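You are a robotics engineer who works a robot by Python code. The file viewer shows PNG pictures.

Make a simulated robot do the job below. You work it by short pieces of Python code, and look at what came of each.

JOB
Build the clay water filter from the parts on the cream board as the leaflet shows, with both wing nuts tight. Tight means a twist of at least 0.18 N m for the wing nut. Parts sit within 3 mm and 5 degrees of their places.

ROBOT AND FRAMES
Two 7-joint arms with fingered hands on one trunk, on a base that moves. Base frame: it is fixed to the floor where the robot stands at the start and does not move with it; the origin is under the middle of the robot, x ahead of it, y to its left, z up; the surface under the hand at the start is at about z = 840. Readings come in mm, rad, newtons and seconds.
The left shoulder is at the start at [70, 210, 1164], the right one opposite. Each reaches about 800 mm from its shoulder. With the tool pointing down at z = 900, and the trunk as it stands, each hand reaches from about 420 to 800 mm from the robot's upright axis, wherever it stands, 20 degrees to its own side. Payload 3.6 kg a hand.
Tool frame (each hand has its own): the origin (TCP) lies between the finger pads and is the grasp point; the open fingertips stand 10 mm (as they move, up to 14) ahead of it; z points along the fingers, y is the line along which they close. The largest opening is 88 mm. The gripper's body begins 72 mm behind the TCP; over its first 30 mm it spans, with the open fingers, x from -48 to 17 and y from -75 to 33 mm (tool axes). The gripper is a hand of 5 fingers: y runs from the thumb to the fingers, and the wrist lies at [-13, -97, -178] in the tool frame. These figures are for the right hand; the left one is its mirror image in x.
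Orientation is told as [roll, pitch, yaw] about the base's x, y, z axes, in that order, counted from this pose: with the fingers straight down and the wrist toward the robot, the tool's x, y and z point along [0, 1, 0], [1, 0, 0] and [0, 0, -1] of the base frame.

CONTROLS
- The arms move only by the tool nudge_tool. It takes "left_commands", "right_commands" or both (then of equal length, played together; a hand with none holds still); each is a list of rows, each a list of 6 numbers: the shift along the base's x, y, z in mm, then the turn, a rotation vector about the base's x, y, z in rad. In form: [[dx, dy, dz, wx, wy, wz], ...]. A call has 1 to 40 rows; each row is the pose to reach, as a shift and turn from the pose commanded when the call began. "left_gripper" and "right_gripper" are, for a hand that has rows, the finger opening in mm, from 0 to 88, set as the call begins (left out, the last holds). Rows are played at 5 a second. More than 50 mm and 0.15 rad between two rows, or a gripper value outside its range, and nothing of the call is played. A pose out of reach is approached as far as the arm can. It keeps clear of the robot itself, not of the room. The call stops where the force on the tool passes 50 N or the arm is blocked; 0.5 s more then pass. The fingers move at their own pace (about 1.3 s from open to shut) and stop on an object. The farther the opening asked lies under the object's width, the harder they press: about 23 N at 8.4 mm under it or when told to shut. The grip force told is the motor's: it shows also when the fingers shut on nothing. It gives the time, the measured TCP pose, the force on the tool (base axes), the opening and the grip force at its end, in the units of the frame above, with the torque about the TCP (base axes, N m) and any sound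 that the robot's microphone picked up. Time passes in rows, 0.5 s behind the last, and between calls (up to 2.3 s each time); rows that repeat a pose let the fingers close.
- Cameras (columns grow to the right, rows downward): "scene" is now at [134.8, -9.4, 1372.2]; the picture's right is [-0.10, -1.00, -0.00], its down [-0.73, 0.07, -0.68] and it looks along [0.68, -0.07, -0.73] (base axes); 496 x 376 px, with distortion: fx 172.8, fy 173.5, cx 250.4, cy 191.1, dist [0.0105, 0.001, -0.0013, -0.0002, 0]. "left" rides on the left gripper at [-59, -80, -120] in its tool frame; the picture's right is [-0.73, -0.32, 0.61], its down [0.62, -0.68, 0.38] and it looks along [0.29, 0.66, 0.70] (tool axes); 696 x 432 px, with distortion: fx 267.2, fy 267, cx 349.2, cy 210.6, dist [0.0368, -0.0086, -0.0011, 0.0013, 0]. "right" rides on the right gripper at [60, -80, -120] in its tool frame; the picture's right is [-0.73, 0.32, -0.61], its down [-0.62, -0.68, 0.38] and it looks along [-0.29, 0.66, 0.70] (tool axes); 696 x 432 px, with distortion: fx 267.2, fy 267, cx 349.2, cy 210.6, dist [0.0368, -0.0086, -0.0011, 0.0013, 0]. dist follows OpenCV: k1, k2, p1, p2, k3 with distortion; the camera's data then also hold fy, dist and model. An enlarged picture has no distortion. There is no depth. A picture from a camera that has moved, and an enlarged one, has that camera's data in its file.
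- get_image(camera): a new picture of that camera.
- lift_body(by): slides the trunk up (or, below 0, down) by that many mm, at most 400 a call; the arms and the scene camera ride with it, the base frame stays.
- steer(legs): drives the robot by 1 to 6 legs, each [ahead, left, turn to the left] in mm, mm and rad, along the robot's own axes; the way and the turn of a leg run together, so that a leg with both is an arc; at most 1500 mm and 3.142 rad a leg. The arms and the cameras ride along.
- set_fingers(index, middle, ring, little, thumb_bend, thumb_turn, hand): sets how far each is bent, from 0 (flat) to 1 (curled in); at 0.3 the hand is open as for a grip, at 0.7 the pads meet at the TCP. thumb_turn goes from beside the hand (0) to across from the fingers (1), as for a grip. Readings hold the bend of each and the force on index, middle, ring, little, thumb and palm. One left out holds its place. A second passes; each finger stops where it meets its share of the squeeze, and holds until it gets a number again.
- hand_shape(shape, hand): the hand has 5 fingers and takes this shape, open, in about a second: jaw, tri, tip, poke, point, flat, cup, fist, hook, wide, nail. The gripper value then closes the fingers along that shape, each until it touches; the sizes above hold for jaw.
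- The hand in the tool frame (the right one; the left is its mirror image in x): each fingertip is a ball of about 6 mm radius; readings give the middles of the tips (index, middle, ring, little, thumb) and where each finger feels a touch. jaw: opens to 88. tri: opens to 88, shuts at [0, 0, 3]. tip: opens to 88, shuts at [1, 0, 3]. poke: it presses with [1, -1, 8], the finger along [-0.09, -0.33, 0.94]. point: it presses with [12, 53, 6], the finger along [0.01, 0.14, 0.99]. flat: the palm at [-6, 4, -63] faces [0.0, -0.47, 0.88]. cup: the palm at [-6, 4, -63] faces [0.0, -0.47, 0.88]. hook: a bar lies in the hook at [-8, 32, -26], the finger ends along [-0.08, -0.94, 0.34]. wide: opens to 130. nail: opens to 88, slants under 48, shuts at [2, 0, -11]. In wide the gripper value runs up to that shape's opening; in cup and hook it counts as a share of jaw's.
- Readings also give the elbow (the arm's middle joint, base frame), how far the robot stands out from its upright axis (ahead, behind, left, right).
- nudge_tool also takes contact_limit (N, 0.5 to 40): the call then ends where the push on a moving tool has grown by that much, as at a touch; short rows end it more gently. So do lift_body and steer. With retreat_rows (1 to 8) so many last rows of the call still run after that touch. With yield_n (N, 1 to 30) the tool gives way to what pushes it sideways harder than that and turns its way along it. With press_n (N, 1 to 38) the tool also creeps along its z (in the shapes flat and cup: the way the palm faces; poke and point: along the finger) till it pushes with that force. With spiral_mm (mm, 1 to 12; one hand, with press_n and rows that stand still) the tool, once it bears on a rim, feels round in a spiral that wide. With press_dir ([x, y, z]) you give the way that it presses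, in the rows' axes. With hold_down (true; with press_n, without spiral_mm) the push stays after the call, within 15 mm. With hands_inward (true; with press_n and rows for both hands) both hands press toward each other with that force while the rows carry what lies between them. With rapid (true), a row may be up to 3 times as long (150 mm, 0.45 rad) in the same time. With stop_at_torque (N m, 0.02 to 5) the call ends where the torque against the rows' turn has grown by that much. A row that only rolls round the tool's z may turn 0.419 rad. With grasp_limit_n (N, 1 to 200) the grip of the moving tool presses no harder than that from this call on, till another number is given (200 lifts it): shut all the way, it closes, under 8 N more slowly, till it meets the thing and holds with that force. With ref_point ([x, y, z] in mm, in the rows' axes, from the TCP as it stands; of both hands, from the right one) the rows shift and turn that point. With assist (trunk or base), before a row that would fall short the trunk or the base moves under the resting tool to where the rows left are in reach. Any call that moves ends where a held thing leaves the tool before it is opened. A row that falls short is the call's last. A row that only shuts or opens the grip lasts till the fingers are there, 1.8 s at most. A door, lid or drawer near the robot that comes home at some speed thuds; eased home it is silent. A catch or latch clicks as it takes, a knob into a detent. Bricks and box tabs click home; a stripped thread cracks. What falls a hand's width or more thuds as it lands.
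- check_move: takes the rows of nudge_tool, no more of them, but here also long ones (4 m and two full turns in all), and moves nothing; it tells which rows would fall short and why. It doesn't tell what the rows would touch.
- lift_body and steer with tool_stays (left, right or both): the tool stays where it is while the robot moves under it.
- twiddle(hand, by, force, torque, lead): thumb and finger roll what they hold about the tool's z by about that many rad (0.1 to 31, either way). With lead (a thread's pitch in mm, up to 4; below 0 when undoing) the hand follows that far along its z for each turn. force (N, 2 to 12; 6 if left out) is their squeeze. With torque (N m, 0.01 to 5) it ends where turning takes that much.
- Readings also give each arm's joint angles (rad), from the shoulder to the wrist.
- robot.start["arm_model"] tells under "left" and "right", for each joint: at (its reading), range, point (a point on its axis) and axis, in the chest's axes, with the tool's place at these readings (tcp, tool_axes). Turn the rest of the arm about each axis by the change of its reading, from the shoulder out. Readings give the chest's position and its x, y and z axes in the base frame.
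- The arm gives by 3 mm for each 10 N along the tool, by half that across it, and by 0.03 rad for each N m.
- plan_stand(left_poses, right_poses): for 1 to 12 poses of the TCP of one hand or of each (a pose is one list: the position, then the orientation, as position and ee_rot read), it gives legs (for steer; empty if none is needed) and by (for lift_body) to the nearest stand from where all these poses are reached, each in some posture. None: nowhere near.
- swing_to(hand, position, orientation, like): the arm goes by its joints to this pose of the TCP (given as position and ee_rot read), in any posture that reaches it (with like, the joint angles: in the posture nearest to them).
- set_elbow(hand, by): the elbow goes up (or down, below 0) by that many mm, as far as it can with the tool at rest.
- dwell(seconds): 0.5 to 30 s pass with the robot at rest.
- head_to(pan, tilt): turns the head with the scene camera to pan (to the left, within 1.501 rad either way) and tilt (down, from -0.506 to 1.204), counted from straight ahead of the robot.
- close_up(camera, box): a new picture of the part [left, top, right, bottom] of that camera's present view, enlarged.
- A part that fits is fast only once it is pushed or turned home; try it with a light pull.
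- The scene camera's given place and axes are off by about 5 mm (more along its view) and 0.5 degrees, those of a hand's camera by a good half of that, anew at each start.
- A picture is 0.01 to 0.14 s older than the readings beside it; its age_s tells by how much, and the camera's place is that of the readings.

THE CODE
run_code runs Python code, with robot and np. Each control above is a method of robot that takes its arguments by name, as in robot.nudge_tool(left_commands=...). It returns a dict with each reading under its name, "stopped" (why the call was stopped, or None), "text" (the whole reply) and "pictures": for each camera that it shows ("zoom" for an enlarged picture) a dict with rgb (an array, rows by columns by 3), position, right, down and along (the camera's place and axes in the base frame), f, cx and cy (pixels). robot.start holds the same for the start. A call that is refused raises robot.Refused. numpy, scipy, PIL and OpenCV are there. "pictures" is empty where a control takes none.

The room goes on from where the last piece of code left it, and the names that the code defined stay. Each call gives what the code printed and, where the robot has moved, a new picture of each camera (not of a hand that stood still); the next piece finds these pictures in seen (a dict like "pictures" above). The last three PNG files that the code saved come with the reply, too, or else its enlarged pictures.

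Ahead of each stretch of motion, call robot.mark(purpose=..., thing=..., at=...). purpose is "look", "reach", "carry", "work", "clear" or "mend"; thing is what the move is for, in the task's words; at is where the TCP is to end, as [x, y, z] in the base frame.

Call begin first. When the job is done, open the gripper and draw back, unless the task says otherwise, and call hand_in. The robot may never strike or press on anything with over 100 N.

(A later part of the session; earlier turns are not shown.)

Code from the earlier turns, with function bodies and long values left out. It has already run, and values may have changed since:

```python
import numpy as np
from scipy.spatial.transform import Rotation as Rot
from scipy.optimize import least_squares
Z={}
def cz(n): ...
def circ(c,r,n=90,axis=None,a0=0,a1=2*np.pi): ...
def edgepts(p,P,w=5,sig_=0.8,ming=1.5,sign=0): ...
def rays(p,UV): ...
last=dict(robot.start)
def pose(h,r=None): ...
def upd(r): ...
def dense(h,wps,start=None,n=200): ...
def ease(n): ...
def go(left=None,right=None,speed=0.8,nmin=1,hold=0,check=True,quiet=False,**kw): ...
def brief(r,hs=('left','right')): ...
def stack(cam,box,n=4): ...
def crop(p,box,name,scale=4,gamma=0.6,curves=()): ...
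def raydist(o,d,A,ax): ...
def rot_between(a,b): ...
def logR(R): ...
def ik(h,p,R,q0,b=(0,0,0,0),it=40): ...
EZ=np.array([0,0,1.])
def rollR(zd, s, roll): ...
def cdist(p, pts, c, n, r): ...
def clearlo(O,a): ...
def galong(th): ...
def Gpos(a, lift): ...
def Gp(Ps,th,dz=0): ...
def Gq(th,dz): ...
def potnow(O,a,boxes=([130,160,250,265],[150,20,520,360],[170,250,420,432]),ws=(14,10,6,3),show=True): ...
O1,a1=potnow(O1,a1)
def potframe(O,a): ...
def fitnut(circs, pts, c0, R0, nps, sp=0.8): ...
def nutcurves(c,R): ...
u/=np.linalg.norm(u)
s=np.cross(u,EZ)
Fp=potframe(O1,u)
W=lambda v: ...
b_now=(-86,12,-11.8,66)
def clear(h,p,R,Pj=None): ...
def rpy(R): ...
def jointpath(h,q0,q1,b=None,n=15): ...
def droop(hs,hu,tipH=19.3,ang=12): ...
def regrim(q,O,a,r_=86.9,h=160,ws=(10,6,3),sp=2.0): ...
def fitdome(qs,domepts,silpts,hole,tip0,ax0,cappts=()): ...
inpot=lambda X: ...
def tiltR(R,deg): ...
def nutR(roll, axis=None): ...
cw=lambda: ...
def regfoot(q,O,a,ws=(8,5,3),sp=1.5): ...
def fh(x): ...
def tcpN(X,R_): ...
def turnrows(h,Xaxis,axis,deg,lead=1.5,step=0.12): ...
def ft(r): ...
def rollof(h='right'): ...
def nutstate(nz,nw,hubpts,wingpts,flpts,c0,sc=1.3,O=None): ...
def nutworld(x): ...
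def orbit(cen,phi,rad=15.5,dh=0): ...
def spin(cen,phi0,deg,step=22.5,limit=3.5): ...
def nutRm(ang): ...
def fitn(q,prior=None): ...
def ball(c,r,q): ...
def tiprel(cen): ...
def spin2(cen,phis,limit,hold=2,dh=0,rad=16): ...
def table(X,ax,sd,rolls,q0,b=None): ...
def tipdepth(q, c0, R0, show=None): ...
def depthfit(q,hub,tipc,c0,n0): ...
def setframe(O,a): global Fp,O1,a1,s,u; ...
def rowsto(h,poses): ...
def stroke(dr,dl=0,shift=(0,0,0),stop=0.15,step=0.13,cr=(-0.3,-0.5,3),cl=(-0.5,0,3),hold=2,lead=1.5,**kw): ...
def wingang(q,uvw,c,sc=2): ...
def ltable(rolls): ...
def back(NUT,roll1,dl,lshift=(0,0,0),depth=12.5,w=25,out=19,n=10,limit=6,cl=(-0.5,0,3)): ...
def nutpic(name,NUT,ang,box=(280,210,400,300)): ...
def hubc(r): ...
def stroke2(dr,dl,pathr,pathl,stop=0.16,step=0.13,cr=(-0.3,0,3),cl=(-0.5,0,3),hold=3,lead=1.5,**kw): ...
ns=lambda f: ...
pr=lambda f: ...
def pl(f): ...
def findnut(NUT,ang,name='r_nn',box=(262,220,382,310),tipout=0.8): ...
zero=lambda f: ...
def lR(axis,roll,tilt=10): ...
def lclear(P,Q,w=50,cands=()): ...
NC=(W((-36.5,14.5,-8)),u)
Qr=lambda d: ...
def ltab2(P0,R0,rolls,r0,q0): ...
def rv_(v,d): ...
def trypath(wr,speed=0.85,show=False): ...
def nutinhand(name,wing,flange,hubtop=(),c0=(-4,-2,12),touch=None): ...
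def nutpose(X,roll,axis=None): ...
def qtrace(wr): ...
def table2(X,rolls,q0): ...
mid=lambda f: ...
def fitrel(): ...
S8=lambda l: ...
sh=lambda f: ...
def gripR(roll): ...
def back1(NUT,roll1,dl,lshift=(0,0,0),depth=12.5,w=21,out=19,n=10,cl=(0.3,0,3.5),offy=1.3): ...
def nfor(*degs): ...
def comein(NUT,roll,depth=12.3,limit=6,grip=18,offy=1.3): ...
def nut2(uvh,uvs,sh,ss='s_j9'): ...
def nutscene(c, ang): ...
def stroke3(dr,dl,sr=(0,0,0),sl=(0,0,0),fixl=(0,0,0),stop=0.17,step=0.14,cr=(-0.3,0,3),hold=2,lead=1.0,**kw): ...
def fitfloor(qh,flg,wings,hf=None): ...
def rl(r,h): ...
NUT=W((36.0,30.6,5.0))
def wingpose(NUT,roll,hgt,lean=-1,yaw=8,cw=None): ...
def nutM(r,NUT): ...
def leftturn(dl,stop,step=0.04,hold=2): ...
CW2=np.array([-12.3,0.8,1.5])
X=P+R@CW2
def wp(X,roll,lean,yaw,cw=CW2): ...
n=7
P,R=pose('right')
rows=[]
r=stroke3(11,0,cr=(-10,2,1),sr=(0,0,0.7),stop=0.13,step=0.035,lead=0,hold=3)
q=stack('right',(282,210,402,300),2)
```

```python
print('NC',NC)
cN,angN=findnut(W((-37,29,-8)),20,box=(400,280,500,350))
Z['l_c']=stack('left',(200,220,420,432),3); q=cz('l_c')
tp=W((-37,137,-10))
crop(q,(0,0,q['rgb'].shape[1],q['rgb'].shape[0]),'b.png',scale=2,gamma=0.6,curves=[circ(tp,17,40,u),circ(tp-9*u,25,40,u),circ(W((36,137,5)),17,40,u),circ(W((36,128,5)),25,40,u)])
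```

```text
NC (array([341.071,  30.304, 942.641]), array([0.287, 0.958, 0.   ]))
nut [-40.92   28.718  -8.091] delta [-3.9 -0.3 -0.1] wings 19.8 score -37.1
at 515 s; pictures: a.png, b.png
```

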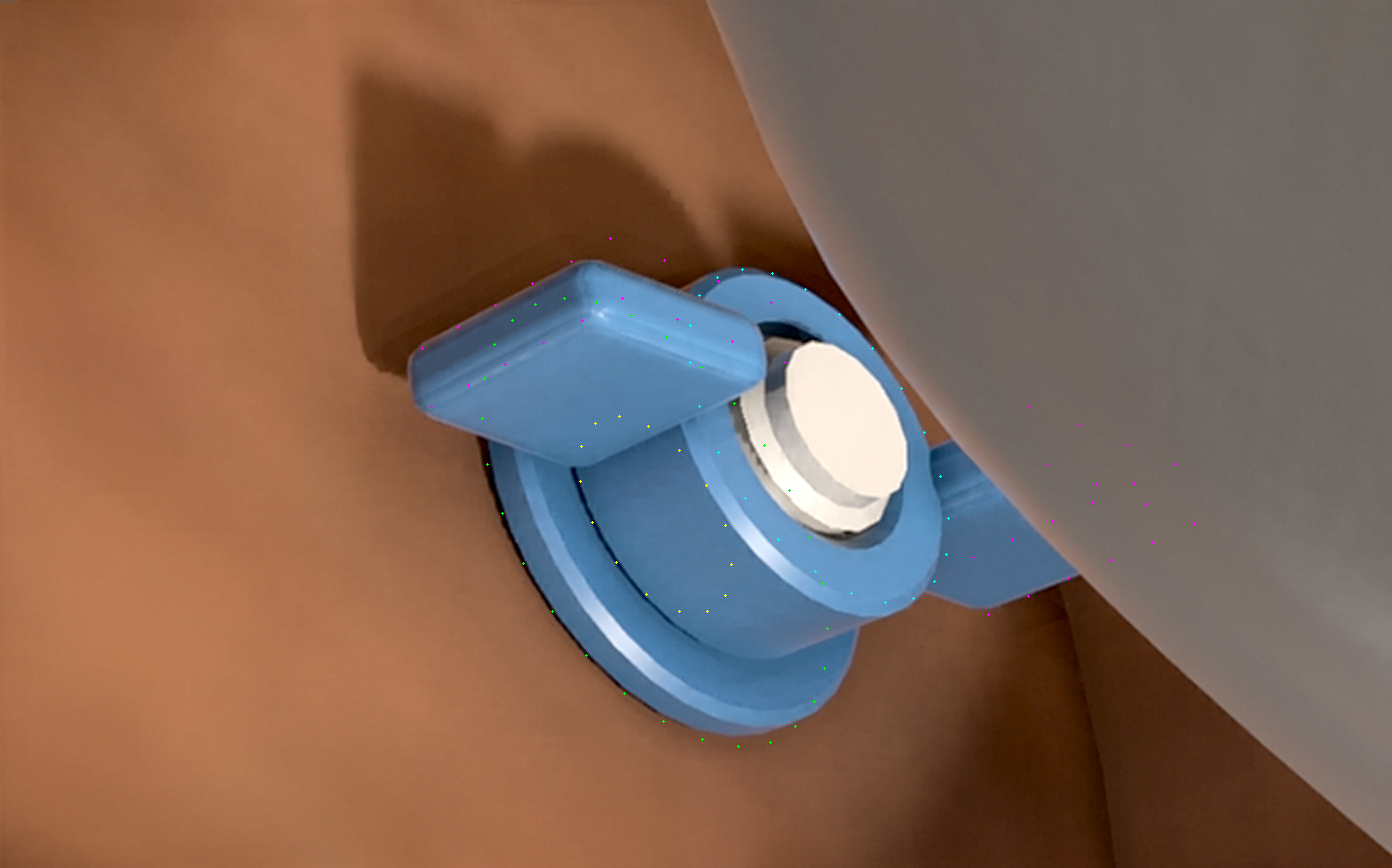

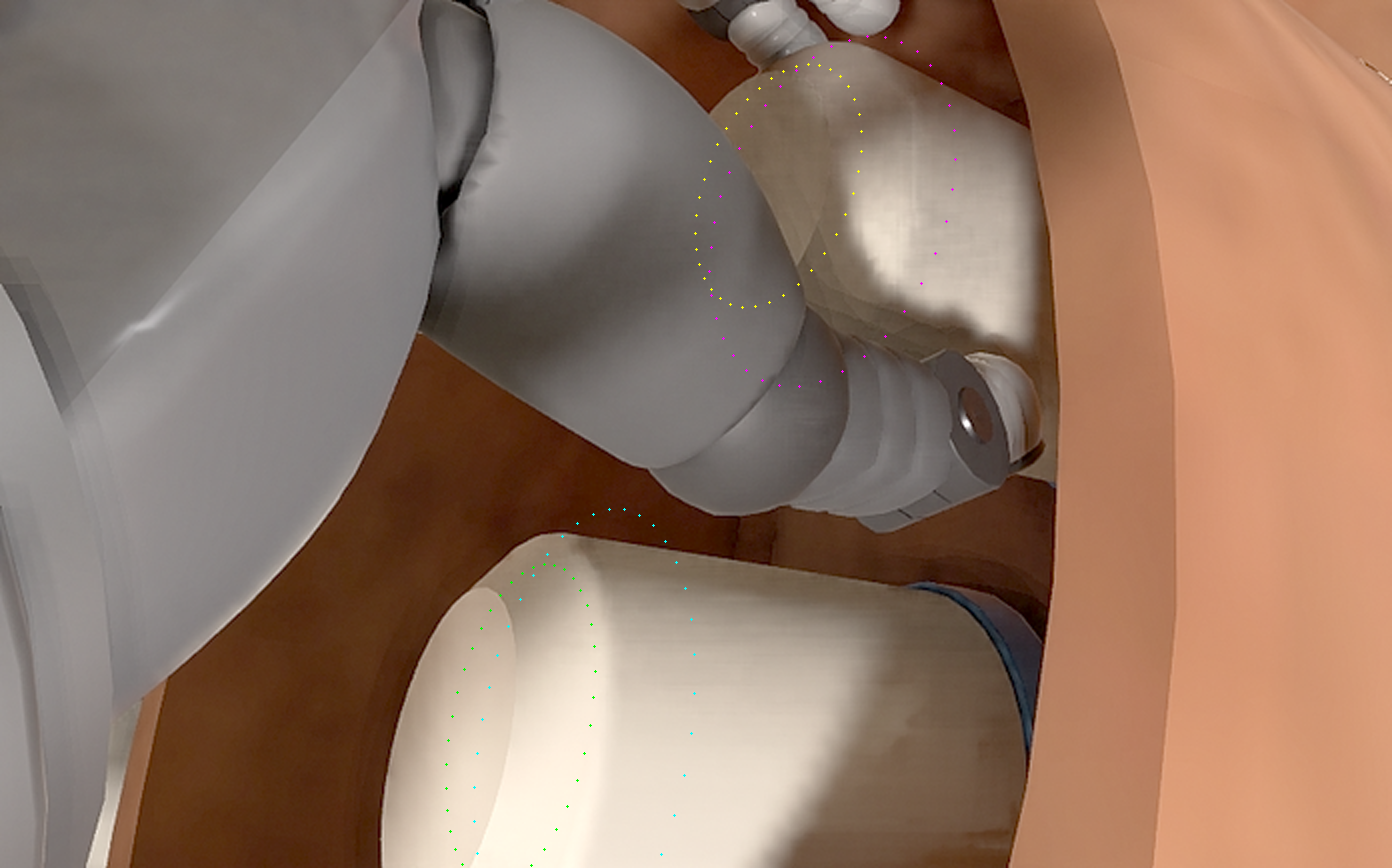

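```python
O_,a_=potnow(O1,u,boxes=([120,165,240,275],[200,120,560,432],[150,140,500,432]),ws=(12,8,5,3),show=True)
H=lambda L:(np.array(L,float)+0.5)/2-0.5
q=cz('l_c')
dome=H([(487,588),(505,605),(516,650),(512,720),(497,790),(470,855),(440,620),(405,690),(386,770),(382,840)])
sil=H([(620,540),(700,553),(800,569),(890,583)]); cap=H([(940,588),(985,620),(1015,670),(1030,730)])
for hs in (-37,-39):
    tp,ax,e=fitdome(q,dome,sil,W((hs,35,-8)),W((-38,15,-8)),u,cap); print(inpot(tp),(ax@Fp).round(3),e,'top',inpot(tp+125*ax))
t=regrim(cz('l_t'),O1,u); print('left cam shift',t@Fp)
```

```text
0.69 tilt 90.3 a 19.8 low 850.8 O [372.767  -6.912 951.117]
[-44.891  14.459 -18.056] [ 0.002  1.    -0.029] 3.88 top [-44.69  139.407 -21.67 ]
[-45.103  14.391 -18.11 ] [ 0.003  1.    -0.029] 3.7 top [-44.689 139.336 -21.792]
left cam shift [-1.136 -3.354 -3.459]
at 515 s; pictures: a.png, b.png, c.png
```

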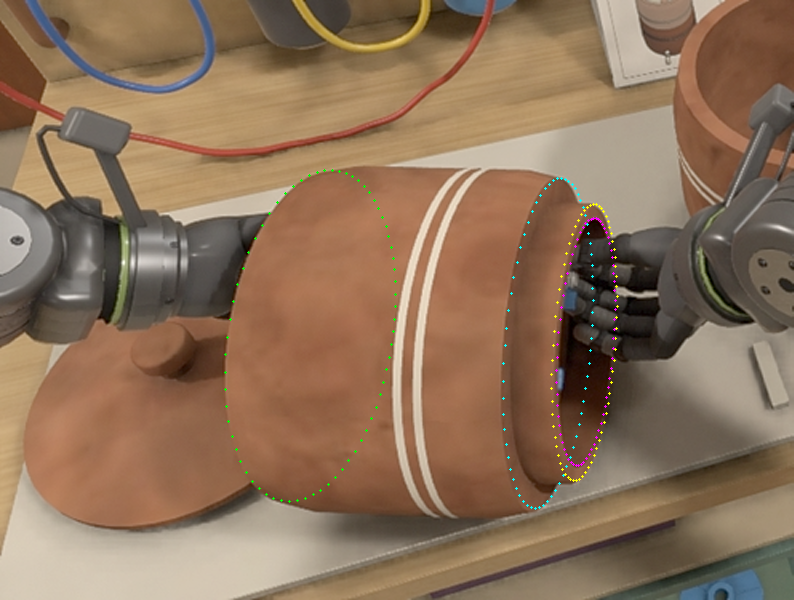

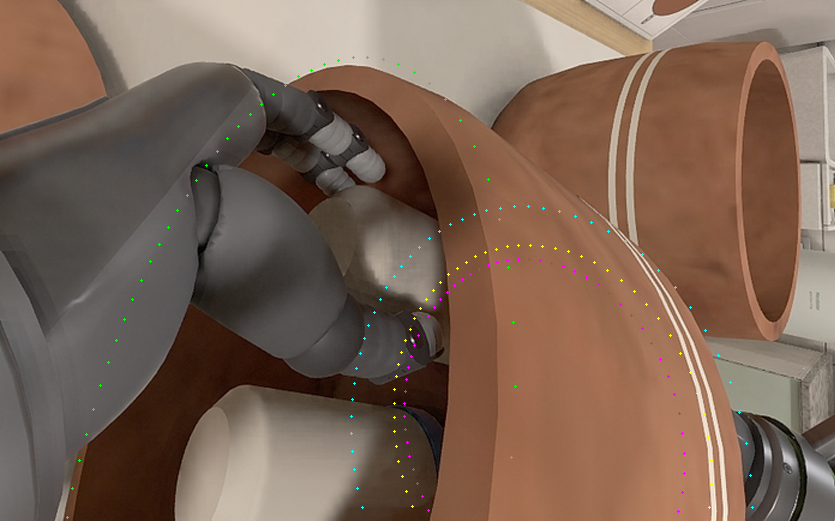

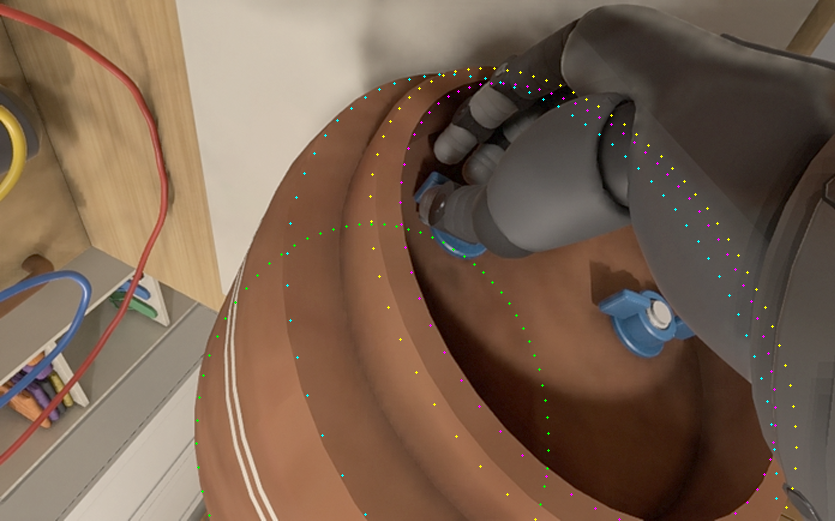

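```python
def fitc2(q,dome,sil,cap,hole,tip0,sh=1.0,rd=17.8):
    def f(x):
        tip=x[:3]; ax=u+x[3]*s+x[4]*EZ; ax=ax/np.linalg.norm(ax); o,d=rays(q,sil)
        res=[cdist(q,dome,tip+125*ax,ax,rd)/0.3,(raydist(o,d,tip,ax)-25)/0.3,np.cross(hole-tip,ax)/sh]
        if len(cap): res.append(cdist(q,cap,tip+30.5*ax,ax,27)/0.5)
        return np.concatenate(res)
    s_=least_squares(f,np.r_[tip0,0,0],x_scale=[1,1,1,.01,.01]); x=s_.x; ax=u+x[3]*s+x[4]*EZ; ax/=np.linalg.norm(ax)
    print('tip',inpot(x[:3]).round(1),'ax',(ax@Fp).round(3),'top',inpot(x[:3]+125*ax).round(1),'res',s_.fun.round(1)); return x[:3],ax
q=cz('l_c')
for sh_ in (1,10):
    tp,ax=fitc2(q,dome,sil,cap,W((-38,35,-8)),W((-38,15,-8)),sh_)
tp,ax=fitc2(q,dome,sil,(),W((-38,35,-8)),W((-38,15,-8)),1)
domeF=H([(790,65),(815,90),(828,130),(830,180),(820,225),(800,260),(750,78),(720,103)]); silF=H([(890,55),(950,88),(1010,118)])
tpF,axF=fitc2(q,domeF,silF,(),W((35.5,35,5.5)),W((36,15,5)),1)
crop(q,(0,0,q['rgb'].shape[1],q['rgb'].shape[0]),'b.png',scale=2,gamma=0.6,curves=[circ(tp+125*ax,17.8,40,ax),circ(tp+117*ax,25,40,ax),circ(tp+30.5*ax,27,60,ax),np.vstack([circ(tpF+125*axF,17.8,40,axF),circ(tpF+117*axF,25,40,axF)])])
```

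```text
tip [-44.5  13.6 -18.5] ax [-0.005  0.999 -0.034] top [-45.1 138.6 -22.8] res [  2.    0.7  -0.1   0.1  -0.2  -0.2   3.    1.9   1.6   1.    2.1   2.    2.    2.3 -10.5   4.    6.6   1.3   5.3   6.2   6.7]
tip [-45.7   9.8 -27.4] ax [-0.013  1.    -0.014] top [-47.4 134.7 -29.1] res [ 1.5  0.5  0.2  0.7  0.2 -0.6  2.7  1.2  0.1 -1.7  2.9  2.1  1.1  0.4 -1.9  0.7  0.8  2.7  1.8  0.3 -0.4]
tip [-39.6  17.6  -6.2] ax [-0.027  0.997 -0.076] top [-43.  142.2 -15.7] res [ 1.4 -0.1 -1.  -0.6 -0.1  1.5  0.9 -0.7 -0.4  0.5  0.9  0.3 -0.3 -0.8  0.5  0.   2.1]
tip [35.9 15.8  5.8] ax [-0.023  1.    -0.011] top [ 33.  140.8   4.5] res [-1.7  1.2  1.2 -0.4 -1.1  0.3  0.5  0.4  1.1 -0.3 -0.5  0.1 -0.   0.1]
at 515 s; pictures: b.png
```

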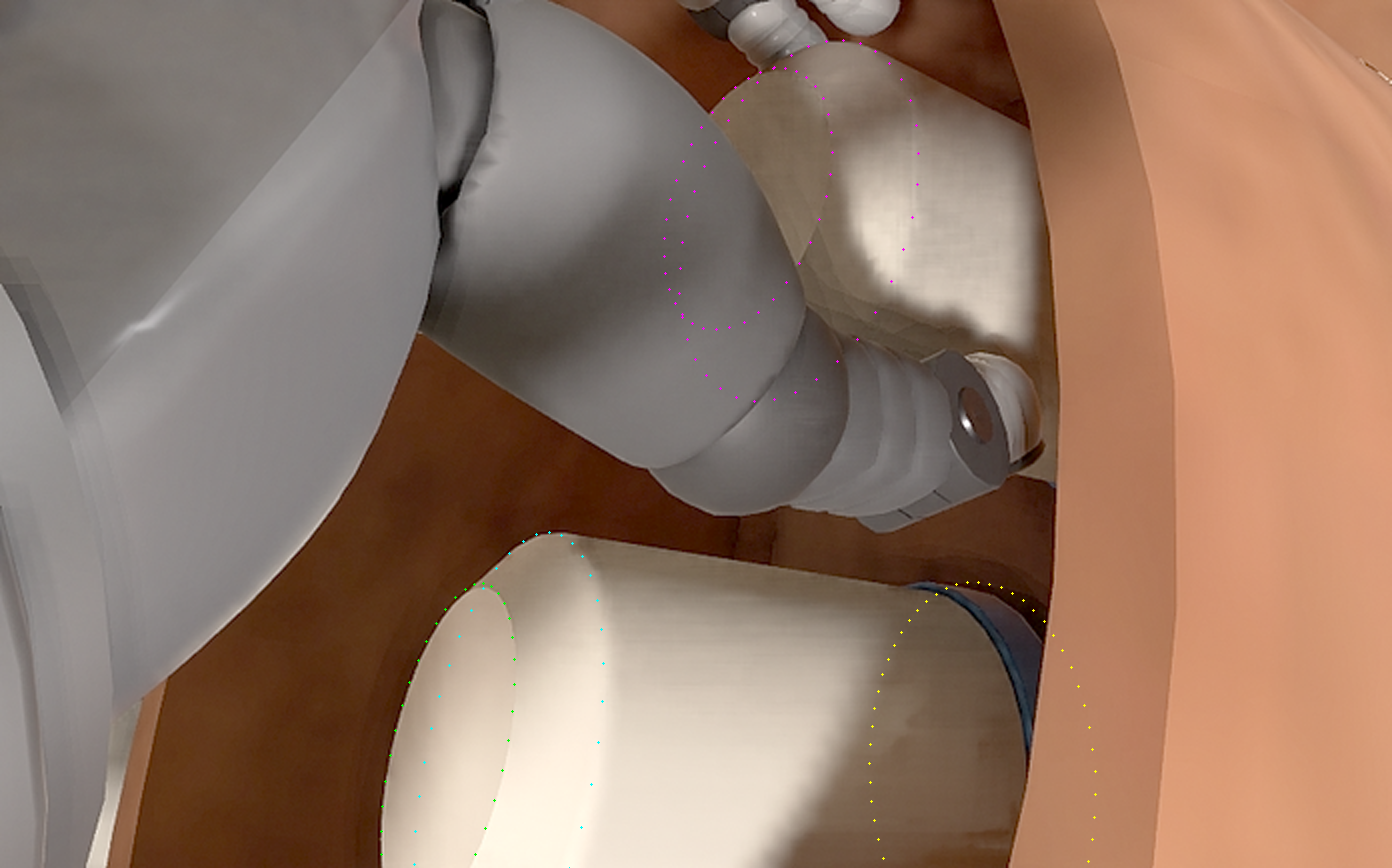

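```python
NCd=(tp,ax); FC=(tpF,axF)
G=tp+104*ax; print('grip centre',inpot(G))
for tilt in (10,5,0):
  for ro in (10,25,45,70,90):
    R=lR(ax,ro,tilt); P=G-R@np.array([0,0,3.])
    print(tilt,ro,'open',lclear(P,R,56,[FC]),'mid',lclear(P+18*ax,R,56,[FC]),'out',lclear(P+36*ax,R,56,[FC,NCd]),'shut',lclear(P+Fp@[2,0,5],R,40,[FC]),'knuckle z',(P+R@np.array([6,55,-33]))[2].round())
P,R=pose('left'); print('now',lclear(P,R,52,[NCd]),(R.T@-u).round(2))
```

```text
grip centre [-42.433 121.244 -14.09 ]
10 10 open [-7, 10, 884] mid [-3, 14, 883] out [-1, 28, 11, 882] shut [-4, 13, 889] knuckle z 919.0
10 25 open [-4, 16, 886] mid [0, 19, 885] out [2, 31, 11, 883] shut [-1, 16, 891] knuckle z 907.0
10 45 open [2, 28, 889] mid [7, 30, 887] out [9, 39, 11, 886] shut [5, 24, 896] knuckle z 895.0
10 70 open [-2, 44, 891] mid [13, 46, 890] out [13, 53, 11, 889] shut [2, 37, 904] knuckle z 886.0
10 90 open [-4, 46, 892] mid [6, 46, 890] out [5, 49, 11, 889] shut [0, 44, 905] knuckle z 885.0
5 10 open [-2, 10, 884] mid [-2, 12, 882] out [-1, 25, 14, 881] shut [1, 13, 889] knuckle z 919.0
5 25 open [1, 16, 884] mid [1, 18, 882] out [2, 29, 14, 881] shut [4, 16, 889] knuckle z 906.0
5 45 open [3, 28, 886] mid [8, 29, 885] out [9, 37, 14, 883] shut [8, 24, 893] knuckle z 893.0
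5 70 open [-4, 44, 891] mid [11, 46, 890] out [13, 51, 14, 889] shut [1, 37, 901] knuckle z 883.0
5 90 open [-6, 46, 892] mid [6, 46, 890] out [5, 50, 14, 889] shut [-2, 44, 903] knuckle z 882.0
0 10 open [-1, 9, 883] mid [-1, 11, 881] out [-2, 22, 17, 880] shut [6, 13, 888] knuckle z 918.0
0 25 open [3, 15, 881] mid [2, 17, 880] out [2, 26, 17, 879] shut [9, 16, 886] knuckle z 905.0
0 45 open [3, 27, 884] mid [9, 28, 882] out [9, 35, 17, 881] shut [8, 24, 889] knuckle z 891.0
0 70 open [-5, 44, 890] mid [9, 45, 888] out [13, 50, 17, 887] shut [0, 37, 898] knuckle z 880.0
0 90 open [-8, 46, 890] mid [5, 47, 889] out [5, 52, 17, 888] shut [-3, 44, 901] knuckle z 879.0
now [8, 47, 924] [-0.09 -0.15  0.98]
at 515 s; pictures: none, as the robot has not moved
```

```python
NUTN=W((-39,29.5,-7.5))
DS=[((5.6,20.5,3),6),((6,30,-10),7),((7,40,-32),8),((-8.7,20.6,3),6),((-8.5,30,-11),7),((-8,40,-33),8),((-23,13,0),6),((-22,23,-13),7),((-22,33,-34),8),((-33,22,-38),8),((0,-13,3),6),((0,-22,-20),10),((0,-32,-50),14)]
def footclear(p,R,Oc=None):
    X=np.array([p+R@np.array(c) for c,_ in DS]); rr=np.array([x for _,x in DS]); v=(X-(O_ if Oc is None else Oc))@Fp
    rad=np.hypot(v[:,0],v[:,2]); d=np.hypot(np.maximum(-v[:,1],0),np.clip(rad,71.3,99)-rad)-rr; return round(d.min()),int(d.argmin())
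CW3=np.array([-11.4,0.3,1.6])
for lean,yaw in ((0,6),(-4,8),(-4,0)):
  print(lean,yaw)
  for seq in ((80,90,100,108),(60,30,0,-20,-35,-45,-52)):
    q_=np.array(last['right_joint angles'])
    for ro in seq:
        p,Rr=wp(NUTN-10.5*u,ro,lean,yaw,CW3); q_,err,mg,j,Pj=ik('right',p,Rr,q_,b_now); print('  ',ro,round(err,1),round(mg,2),j,np.round(clear('right',p,Rr,Pj)),footclear(p,Rr))
```

```text
0 6
   80 0.0 0.37 5 [ 48.  54. 114.] (9, 7)
   90 0.0 0.31 6 [ 29.  54. 109.] (7, 7)
   100 0.0 0.22 6 [11. 52. 95.] (5, 7)
   108 0.0 0.17 6 [-0. 50. 84.] (4, 7)
   60 0.0 0.48 3 [ 85.  52. 119.] (13, 9)
   30 0.0 0.52 3 [ 91.  46. 121.] (10, 11)
   0 0.0 0.65 1 [ 95.  48. 114.] (3, 11)
   -20 0.0 0.58 1 [ 93.  40. 102.] (1, 11)
   -35 0.0 0.55 1 [88. 29. 92.] (1, 11)
   -45 0.0 0.55 1 [86. 19. 83.] (1, 11)
   -52 0.0 0.57 1 [85. 13. 74.] (2, 11)
-4 8
   80 0.0 0.28 5 [ 57.  56. 122.] (9, 7)
   90 0.0 0.22 5 [ 38.  56. 119.] (7, 7)
   100 0.0 0.15 6 [ 17.  54. 106.] (5, 7)
   108 0.0 0.09 6 [ 2. 53. 95.] (4, 7)
   60 0.0 0.44 3 [ 95.  54. 124.] (13, 9)
   30 0.0 0.5 3 [ 95.  46. 125.] (8, 11)
   0 0.0 0.56 1 [ 98.  45. 122.] (2, 11)
   -20 0.0 0.48 1 [ 95.  37. 109.] (0, 11)
   -35 0.0 0.48 1 [90. 25. 97.] (-1, 11)
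   -45 0.0 0.51 1 [87. 14. 89.] (0, 11)
   -52 0.0 0.52 5 [86.  7. 81.] (0, 11)
-4 0
   80 0.0 0.35 5 [ 43.  57. 114.] (11, 7)
   90 0.0 0.29 6 [ 22.  56. 107.] (9, 7)
   100 0.0 0.24 6 [ -0.  53. 100.] (7, 7)
   108 0.0 0.21 6 [-15.  52.  94.] (6, 7)
   60 0.0 0.44 5 [ 84.  56. 120.] (17, 7)
   30 0.0 0.47 3 [ 92.  54. 125.] (8, 11)
   0 0.0 0.6 3 [ 99.  56. 123.] (1, 11)
   -20 0.0 0.49 1 [ 96.  50. 116.] (-1, 11)
   -35 0.0 0.46 1 [ 93.  41. 107.] (-2, 11)
   -45 0.0 0.48 1 [91. 31. 99.] (-2, 11)
   -52 0.0 0.51 1 [90. 23. 93.] (-2, 11)
at 515 s; pictures: none, as the robot has not moved
```

```python
LN,YW=2,7
robot.mark(purpose='clear',thing='wing nut',at=[round(float(v)) for v in pose('right')[0]])
r=upd(robot.set_fingers(hand='right',ring=0.64,thumb_bend=0.645,little=0.92)); brief(r,['right']); print(r['right_fingertips'])
Pl,Rl=pose('left'); Pr,Rr0=pose('right')
G=tp+107*ax; RG=lR(ax,27,5); PG=G-RG@np.array([0,0,3.])
wl=[(Pl+3*u,Rl),(Pl+39*u-2*s-2*EZ,lR(u,42,8)),(W((-3,169,-1)),lR(u,35,6)),(PG+34*ax,RG)]
D_=dense('left',wl); print([lclear(D_[1][i],D_[2][i].as_matrix(),58,[FC,NCd])[:3] for i in range(0,200,18)])
Xs=NUTN-36*u; Xf=Pr+Rr0@CW3
wr=[(Pr-4*u,Rr0),wp(Xf-25*u,76,-8,11,CW3),wp((Xf+NUTN-10*u)/2-31*u,30,-2,8,CW3),wp(Xs,-40,LN,YW,CW3)]
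trypath(wr); D_=dense('right',wr); print([footclear(D_[1][i],D_[2][i].as_matrix())[0] for i in range(0,200,15)])
robot.mark(purpose='reach',thing='wing nut',at=[round(float(v)) for v in wr[-1][0]])
r=go(left=wl,right=wr,speed=0.8,left_gripper=58); ft(r); print(r['right_fingertips'],r['right_bend'])
Z['l_c']=stack('left',(200,120,480,400),3); q=cz('l_c')
crop(q,(0,0,q['rgb'].shape[1],q['rgb'].shape[0]),'b.png',scale=2,gamma=0.6,curves=[circ(tp+125*ax,17.8,40,ax),circ(tp+117*ax,25,40,ax),np.vstack([circ(tpF+125*axF,17.8,40,axF),circ(tpF+117*axF,25,40,axF)])])
q=stack('right',(230,130,450,330),3); crop(q,(0,0,q['rgb'].shape[1],q['rgb'].shape[0]),'a.png',scale=2,gamma=0.6)
```

```text
right pos [424.4, -9.2, 958.4] rpy [ 50.6  77.  -72.1] F [-1.0, 0.6, -8.3] M [-0.09, -0.22, 0.02] w 20.5 g 5.2 ff [0.1, 0.0, 0.0, 8.7, 0.1, 0.0]
  | right_touch: [-, -, -, [-30.9, 3.5, -8.7], -]
[[5.6, 20.5, 3.2], [-8.7, 20.6, 2.8], [-23.0, 13.3, -0.1], [-34.0, 3.7, -13.4], [-5.2, -13.2, 2.4]]
[[5, 5, 48], [5, 6, 48], [5, 11, 48], [6, 17, 47], [13, 23, 43], [24, 29, 33], [36, 28, 24], [38, 27, 18], [30, 26, 16], [21, 26, 15], [12, 27, 14], [2, 30, 15]]
19 [26. 28. 72.] every row is in reach
[4, 11, 18, 24, 30, 36, 40, 45, 41, 36, 30, 24, 19, 14]
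21 rows
left pos [386.9, 158.3, 926.3] rpy [-91.3  26.6 -14.7] F [-0.1, -0.1, 0.3] M [-0.02, -0.04, -0.03] w 55.8 g 0.1 ff [0.0, 0.0, 0.0, 0.1, 0.1, 0.0]
right pos [327.5, -0.3, 953.7] rpy [ 95.3 -39.6 -17.2] F [-0.4, 1.2, 0.4] M [0.0, 0.03, 0.0] w 20.1 g 0.0 ff [0.1, 0.0, 0.1, 0.1, 0.1, 0.1]
left F(s,u,up) [-0.1 -0.1  0.3] M [-0.01 -0.04 -0.03]  right F(s,u,up) [-0.8  1.   0.4] M [-0.01  0.03  0.  ]  
[[5.6, 20.5, 3.2], [-8.7, 20.6, 2.8], [-23.0, 13.3, -0.1], [-30.0, -5.3, -19.3], [-5.2, -13.2, 2.4]] [0.56, 0.56, 0.64, 0.78, 0.65, 1.0]
at 521 s; pictures: scene, right, left, b.png, a.png
```

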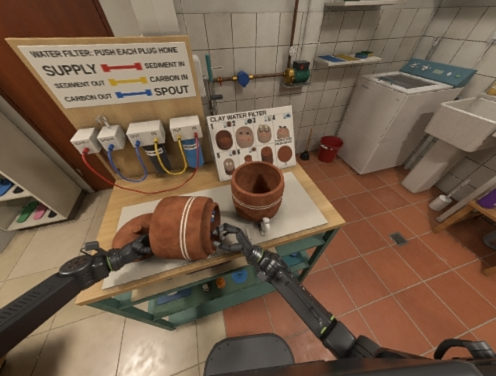

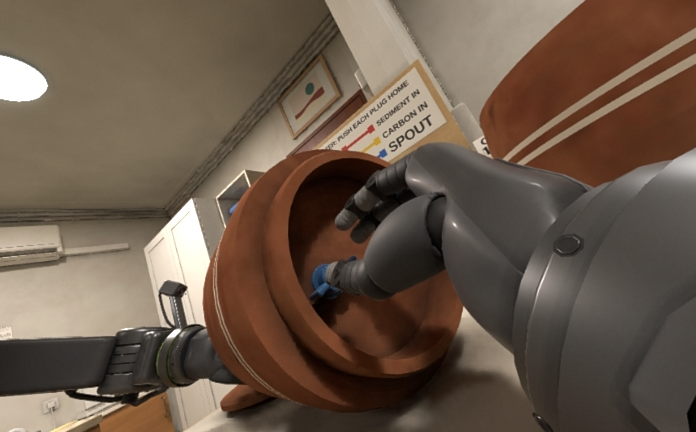

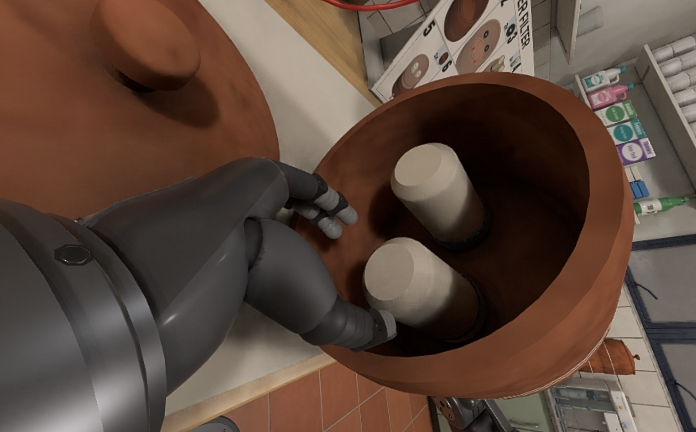

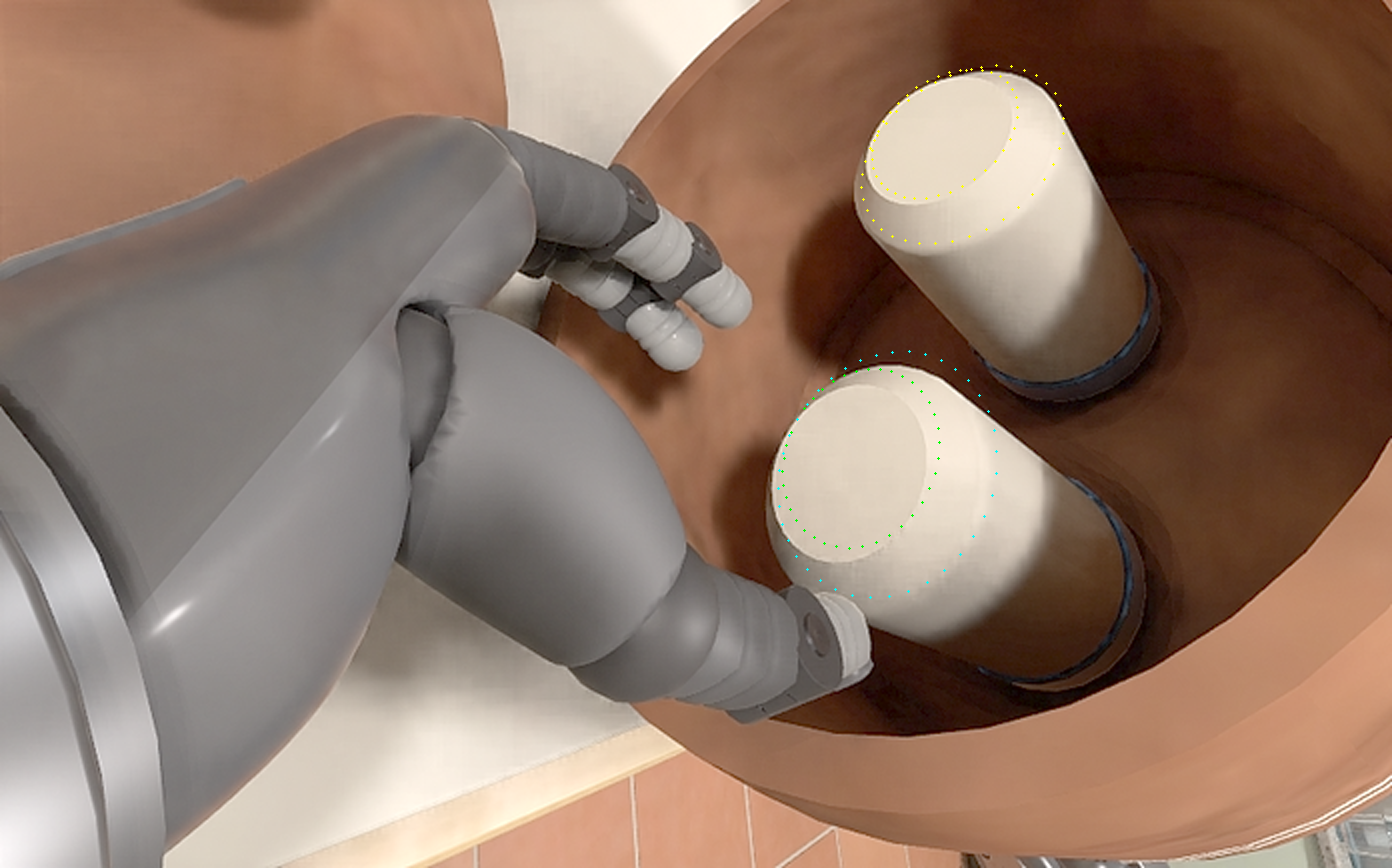

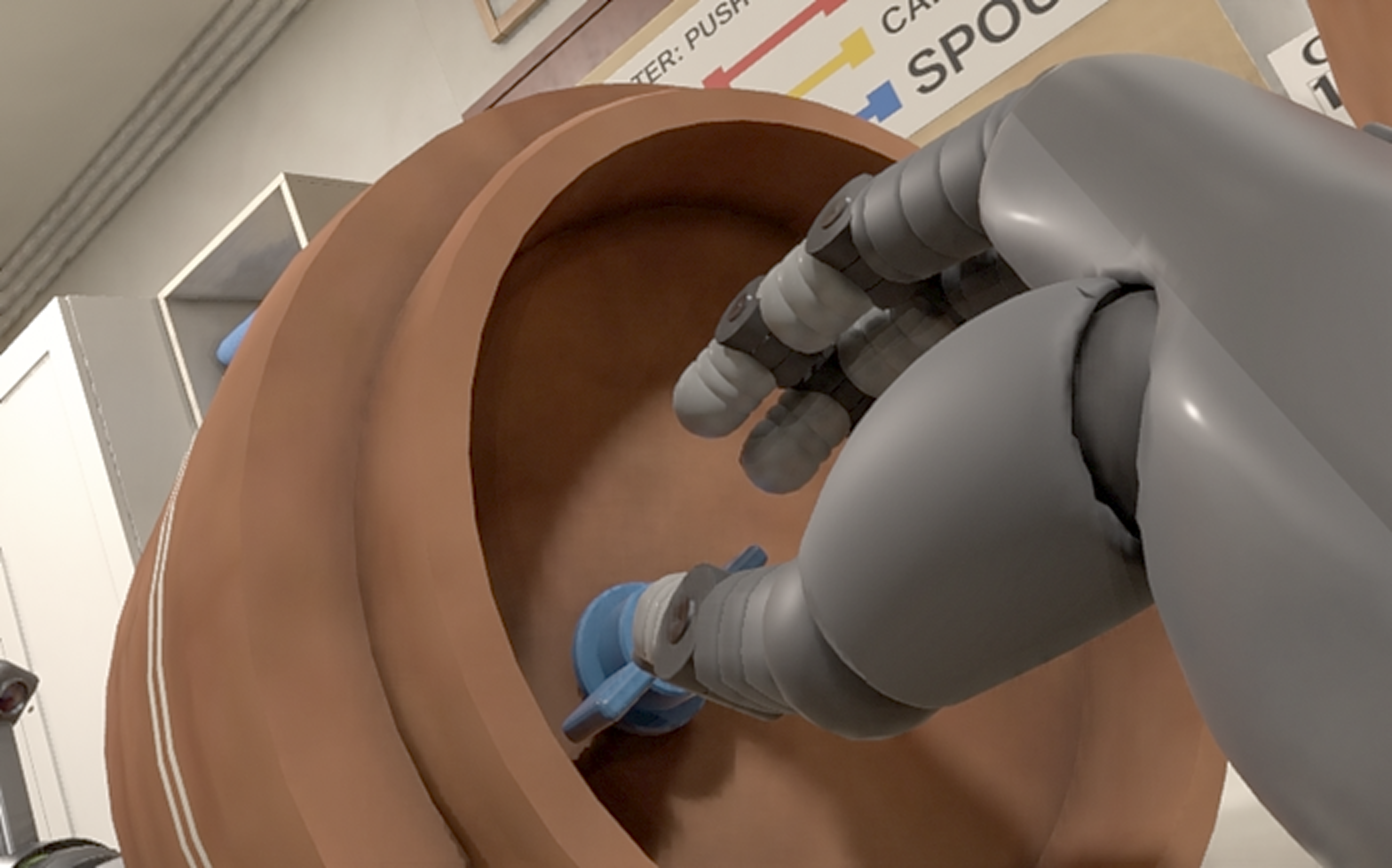

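```python
O_,a_=potnow(O1,u,boxes=([120,165,240,275],[300,50,660,420],[190,130,480,425]),ws=(12,8,5,3),show=True)
q=cz('l_c')
def domefit(q,tp,ax,hole,sh=1.5):
    for w in (10,5,3):
        dome=edgepts(q,circ(tp+125*ax,17.8,48,ax),w,ming=0.6)
        def f(x):
            tip=x[:3]; a=u+x[3]*s+x[4]*EZ; a=a/np.linalg.norm(a)
            return np.concatenate([cdist(q,dome,tip+125*a,a,17.8)/0.3,np.cross(hole-tip,a)/sh,[((tip-O1)@u-16.5)/1.5]])
        s_=least_squares(f,np.r_[tp,ax@s,ax[2]],x_scale=[1,1,1,.01,.01],loss='cauchy'); x=s_.x; tp=x[:3]; ax=u+x[3]*s+x[4]*EZ; ax/=np.linalg.norm(ax)
    print('tip',inpot(tp).round(1),'ax',(ax@Fp).round(3),'top',inpot(tp+125*ax).round(1),len(dome),np.median(abs(s_.fun)).round(2)); return tp,ax
domeN=H([(870,386),(905,400),(926,440),(922,490),(895,535),(850,561),(805,552),(778,515),(775,465),(795,420),(830,394)])
silN=H([(970,395),(1020,437),(1060,470),(900,632),(960,660)])
tp2,ax2=fitc2(q,domeN,silN,(),W((-38,35,-8)),tp,2)
domeF=H([(960,75),(995,85),(1012,115),(1000,160),(960,193),(915,204),(880,192),(867,160),(880,120),(915,90)]); silF=H([(1075,140),(1105,195),(1130,243),(890,262),(930,305),(965,340)])
tpF2,axF2=fitc2(q,domeF,silF,(),W((35.5,35,5.5)),tpF,2)
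```

```text
0.57 tilt 90.6 a 19.2 low 849.7 O [371.812  -7.514 950.458]
tip [-45.6  18.5  -5.4] ax [-0.002  0.995 -0.096] top [-45.9 142.9 -17.4] res [ 2.2  0.9  0.4  0.3  0.2  0.1  0.8  0.5 -0.8 -1.2  1.4  2.8  1.  -0.4 -1.1  2.3  0.6  0.2  3.8]
tip [27.7 20.3  5. ] ax [-0.004  1.    -0.001] top [ 27.2 145.3   4.9] res [ 0.1  2.3  1.8 -1.2 -0.3  1.6  3.1  2.1 -1.  -0.3  0.4  1.3  1.3  2.6  2.3  0.3 -0.2  0.1  3.9]
at 521 s; pictures: a.png, b.png, c.png
```

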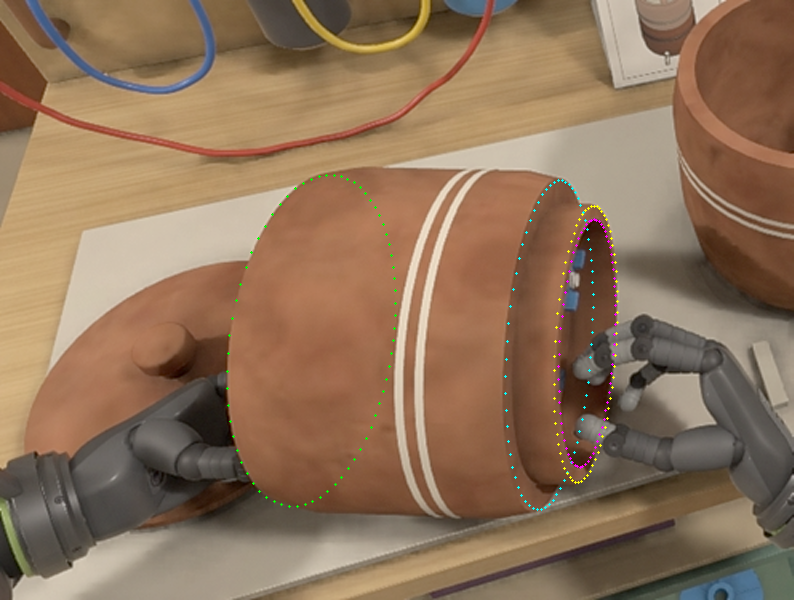

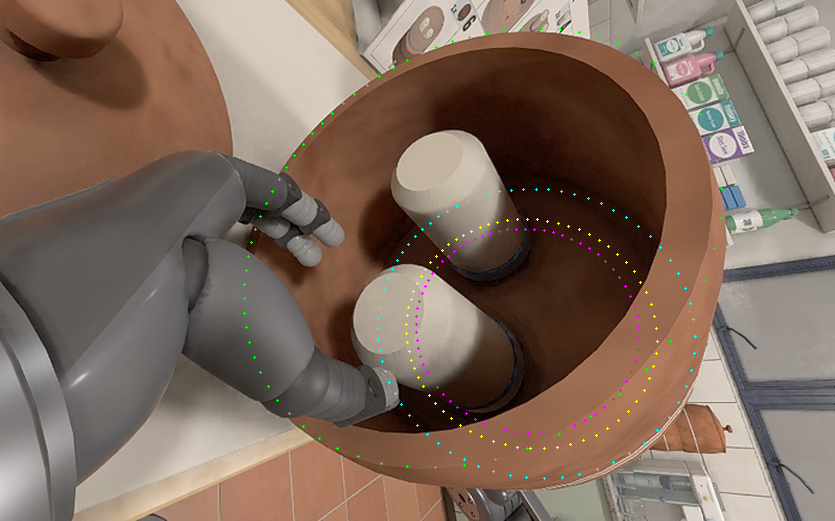

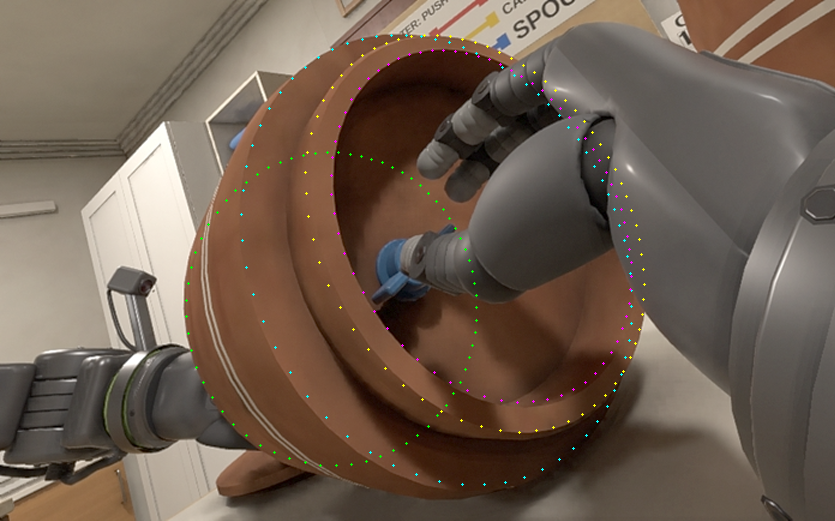

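```python
Gw=0.7*(tp2+107*ax2)+0.3*(tp+107*ax+Fp@[-2,0,0]); FC=(tpF2,axF2)
setframe((371.8,-7.5,950.6),(np.sin(np.radians(19.2)),np.cos(np.radians(19.2)),0)); O_=O1.copy()
axg=(ax2+ax)/np.linalg.norm(ax2+ax); RG=lR(axg,28,5); PG=Gw-RG@np.array([0,0,3.]); print(inpot(Gw),lclear(PG,RG,56,[FC]))
robot.mark(purpose='reach',thing='candle',at=[round(float(v)) for v in PG])
r=upd(robot.set_fingers(hand='right',little=0.95,thumb_bend=0.645,thumb_turn=1.0)); print(r['right_fingertips'],r['right_bend'])
r=go(left=[(PG+20*axg,RG),(PG,RG)],speed=0.6,nmin=7,contact_limit=5); ft(r)
if not r['stopped']:
    r=upd(robot.nudge_tool(left_commands=[[0]*6]*3,left_gripper=30,grasp_limit_n=22)); brief(r,['left']); ft(r); print(r['left_fingertips'],r['right_fingertips'],r['right_bend'])
```

```text
[-40.283 125.488 -15.277] [5, 16, 882]
[[5.6, 20.5, 3.2], [-8.7, 20.6, 2.8], [-23.0, 13.3, -0.1], [-26.1, -14.9, -38.7], [-0.1, -14.3, 2.7]] [0.56, 0.56, 0.64, 0.89, 0.63, 1.0]
7 rows
left pos [375.5, 128.6, 933.6] rpy [-93.   27.7 -16. ] F [0.0, -0.3, 0.2] M [0.02, -0.01, 0.02] w 55.8 g 0.2 ff [0.0, 0.1, 0.1, 0.0, 0.0, 0.0]
left F(s,u,up) [ 0.1 -0.3  0.2] M [ 0.02 -0.    0.02]  right F(s,u,up) [0.3 0.5 0.9] M [0.02 0.04 0.02]  
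left pos [375.2, 128.6, 933.7] rpy [-93.2  27.8 -16.1] F [0.0, 0.5, -0.3] M [-0.04, 0.02, -0.06] w 40.1 g 21.6 ff [10.7, 9.9, 0.0, 0.0, 21.9, 0.0]
  | left_touch: [[-7.0, 27.2, 4.2], [7.8, 25.8, 3.1], -, -, [0.3, -23.7, 2.8]]
left F(s,u,up) [-0.2  0.5 -0.3] M [-0.04  0.01 -0.06]  right F(s,u,up) [0.6 0.  0.1] M [ 0.   -0.01  0.03]  
[[-8.2, 28.7, 4.3], [7.7, 28.7, 2.8], [21.2, -6.5, -51.6], [30.3, -6.9, -57.1], [0.7, -28.0, 2.4]] [[5.6, 20.5, 3.2], [-8.7, 20.6, 2.8], [-23.0, 13.3, -0.1], [-28.1, -12.3, -49.5], [-0.6, -13.0, 1.8]] [0.56, 0.56, 0.64, 0.95, 0.63, 1.0]
at 526 s; pictures: scene, left
```

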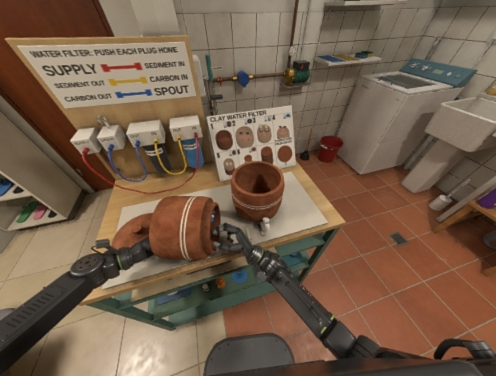

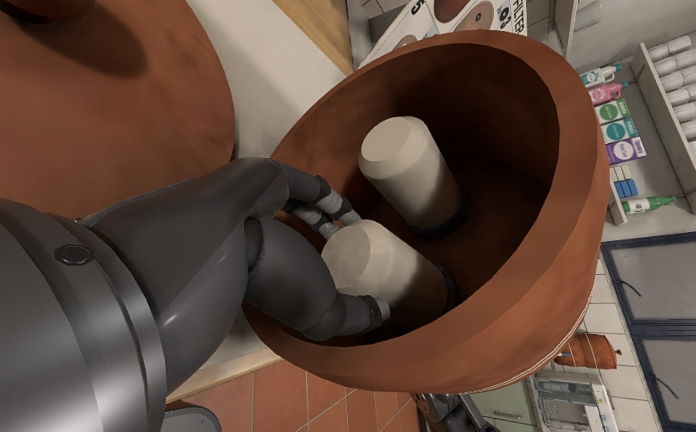

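```python
P,R=pose('left'); Gc=P+R@np.array([0,0.3,3]); print(inpot(Gc),rollof('left'))
Gt=W((-37,124.2,-7.5)); Rs=rot_between(axg,u)
if not isinstance(Rs,np.ndarray): Rs=Rs.as_matrix()
R1=Rot.from_rotvec(u*np.radians(15)).as_matrix()@Rs@R; R2=Rot.from_rotvec(u*np.radians(58)).as_matrix()@Rs@R
wl=[(Gt-R1@[0,0.3,3],R1),(Gt-R2@[0,0.3,3],R2)]
print(lclear(*wl[1],40,[FC]),(wl[1][0]+R2@np.array([6,55,-33])).round())
robot.mark(purpose='work',thing='candle',at=[round(float(v)) for v in wl[1][0]])
r=go(left=wl,speed=0.7,hold=0); ft(r); print(rollof('left'),r['left_fingertips'])
NUT=W((-36.2,28.3,-7.2))
c0,ang1=findnut(NUT,140,box=(280,230,400,320))
Z['s_k']=stack('scene',(190,205,250,250),3)
crop(cz('s_k'),(0,0,496,376),'b.png',scale=2,gamma=0.7,curves=nutcurves(c0,nutRm(ang1)))
```

```text
[-41.042 126.675 -16.891] 27.82307044688225
[6, 40, 906] [389. 161. 891.]
12 rows
left pos [378.3, 123.7, 945.1] rpy [-41.1  83.6  30.1] F [0.3, 1.6, -0.8] M [-0.1, 0.02, 0.06] w 40.4 g 22.0 ff [11.5, 11.2, 0.0, 0.0, 21.6, 0.1]
  | left_touch: [[-5.9, 25.5, 4.6], [6.5, 25.7, 3.0], -, -, [0.6, -23.5, 3.4]]
left F(s,u,up) [-0.2  1.6 -0.8] M [-0.1  -0.01  0.06]  right F(s,u,up) [-0.6 -0.8 -0.8] M [-0.01 -0.03 -0.01]  
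85.81617345369465 [[-6.8, 29.9, 3.5], [7.7, 28.7, 2.8], [21.7, -5.0, -55.1], [30.9, -5.0, -59.0], [0.7, -28.0, 2.6]]
nut [-32.01   28.723  -9.813] delta [ 4.2  0.4 -2.6] wings 142.7 score 1.5
at 529 s; pictures: scene, left, a.png, b.png
```

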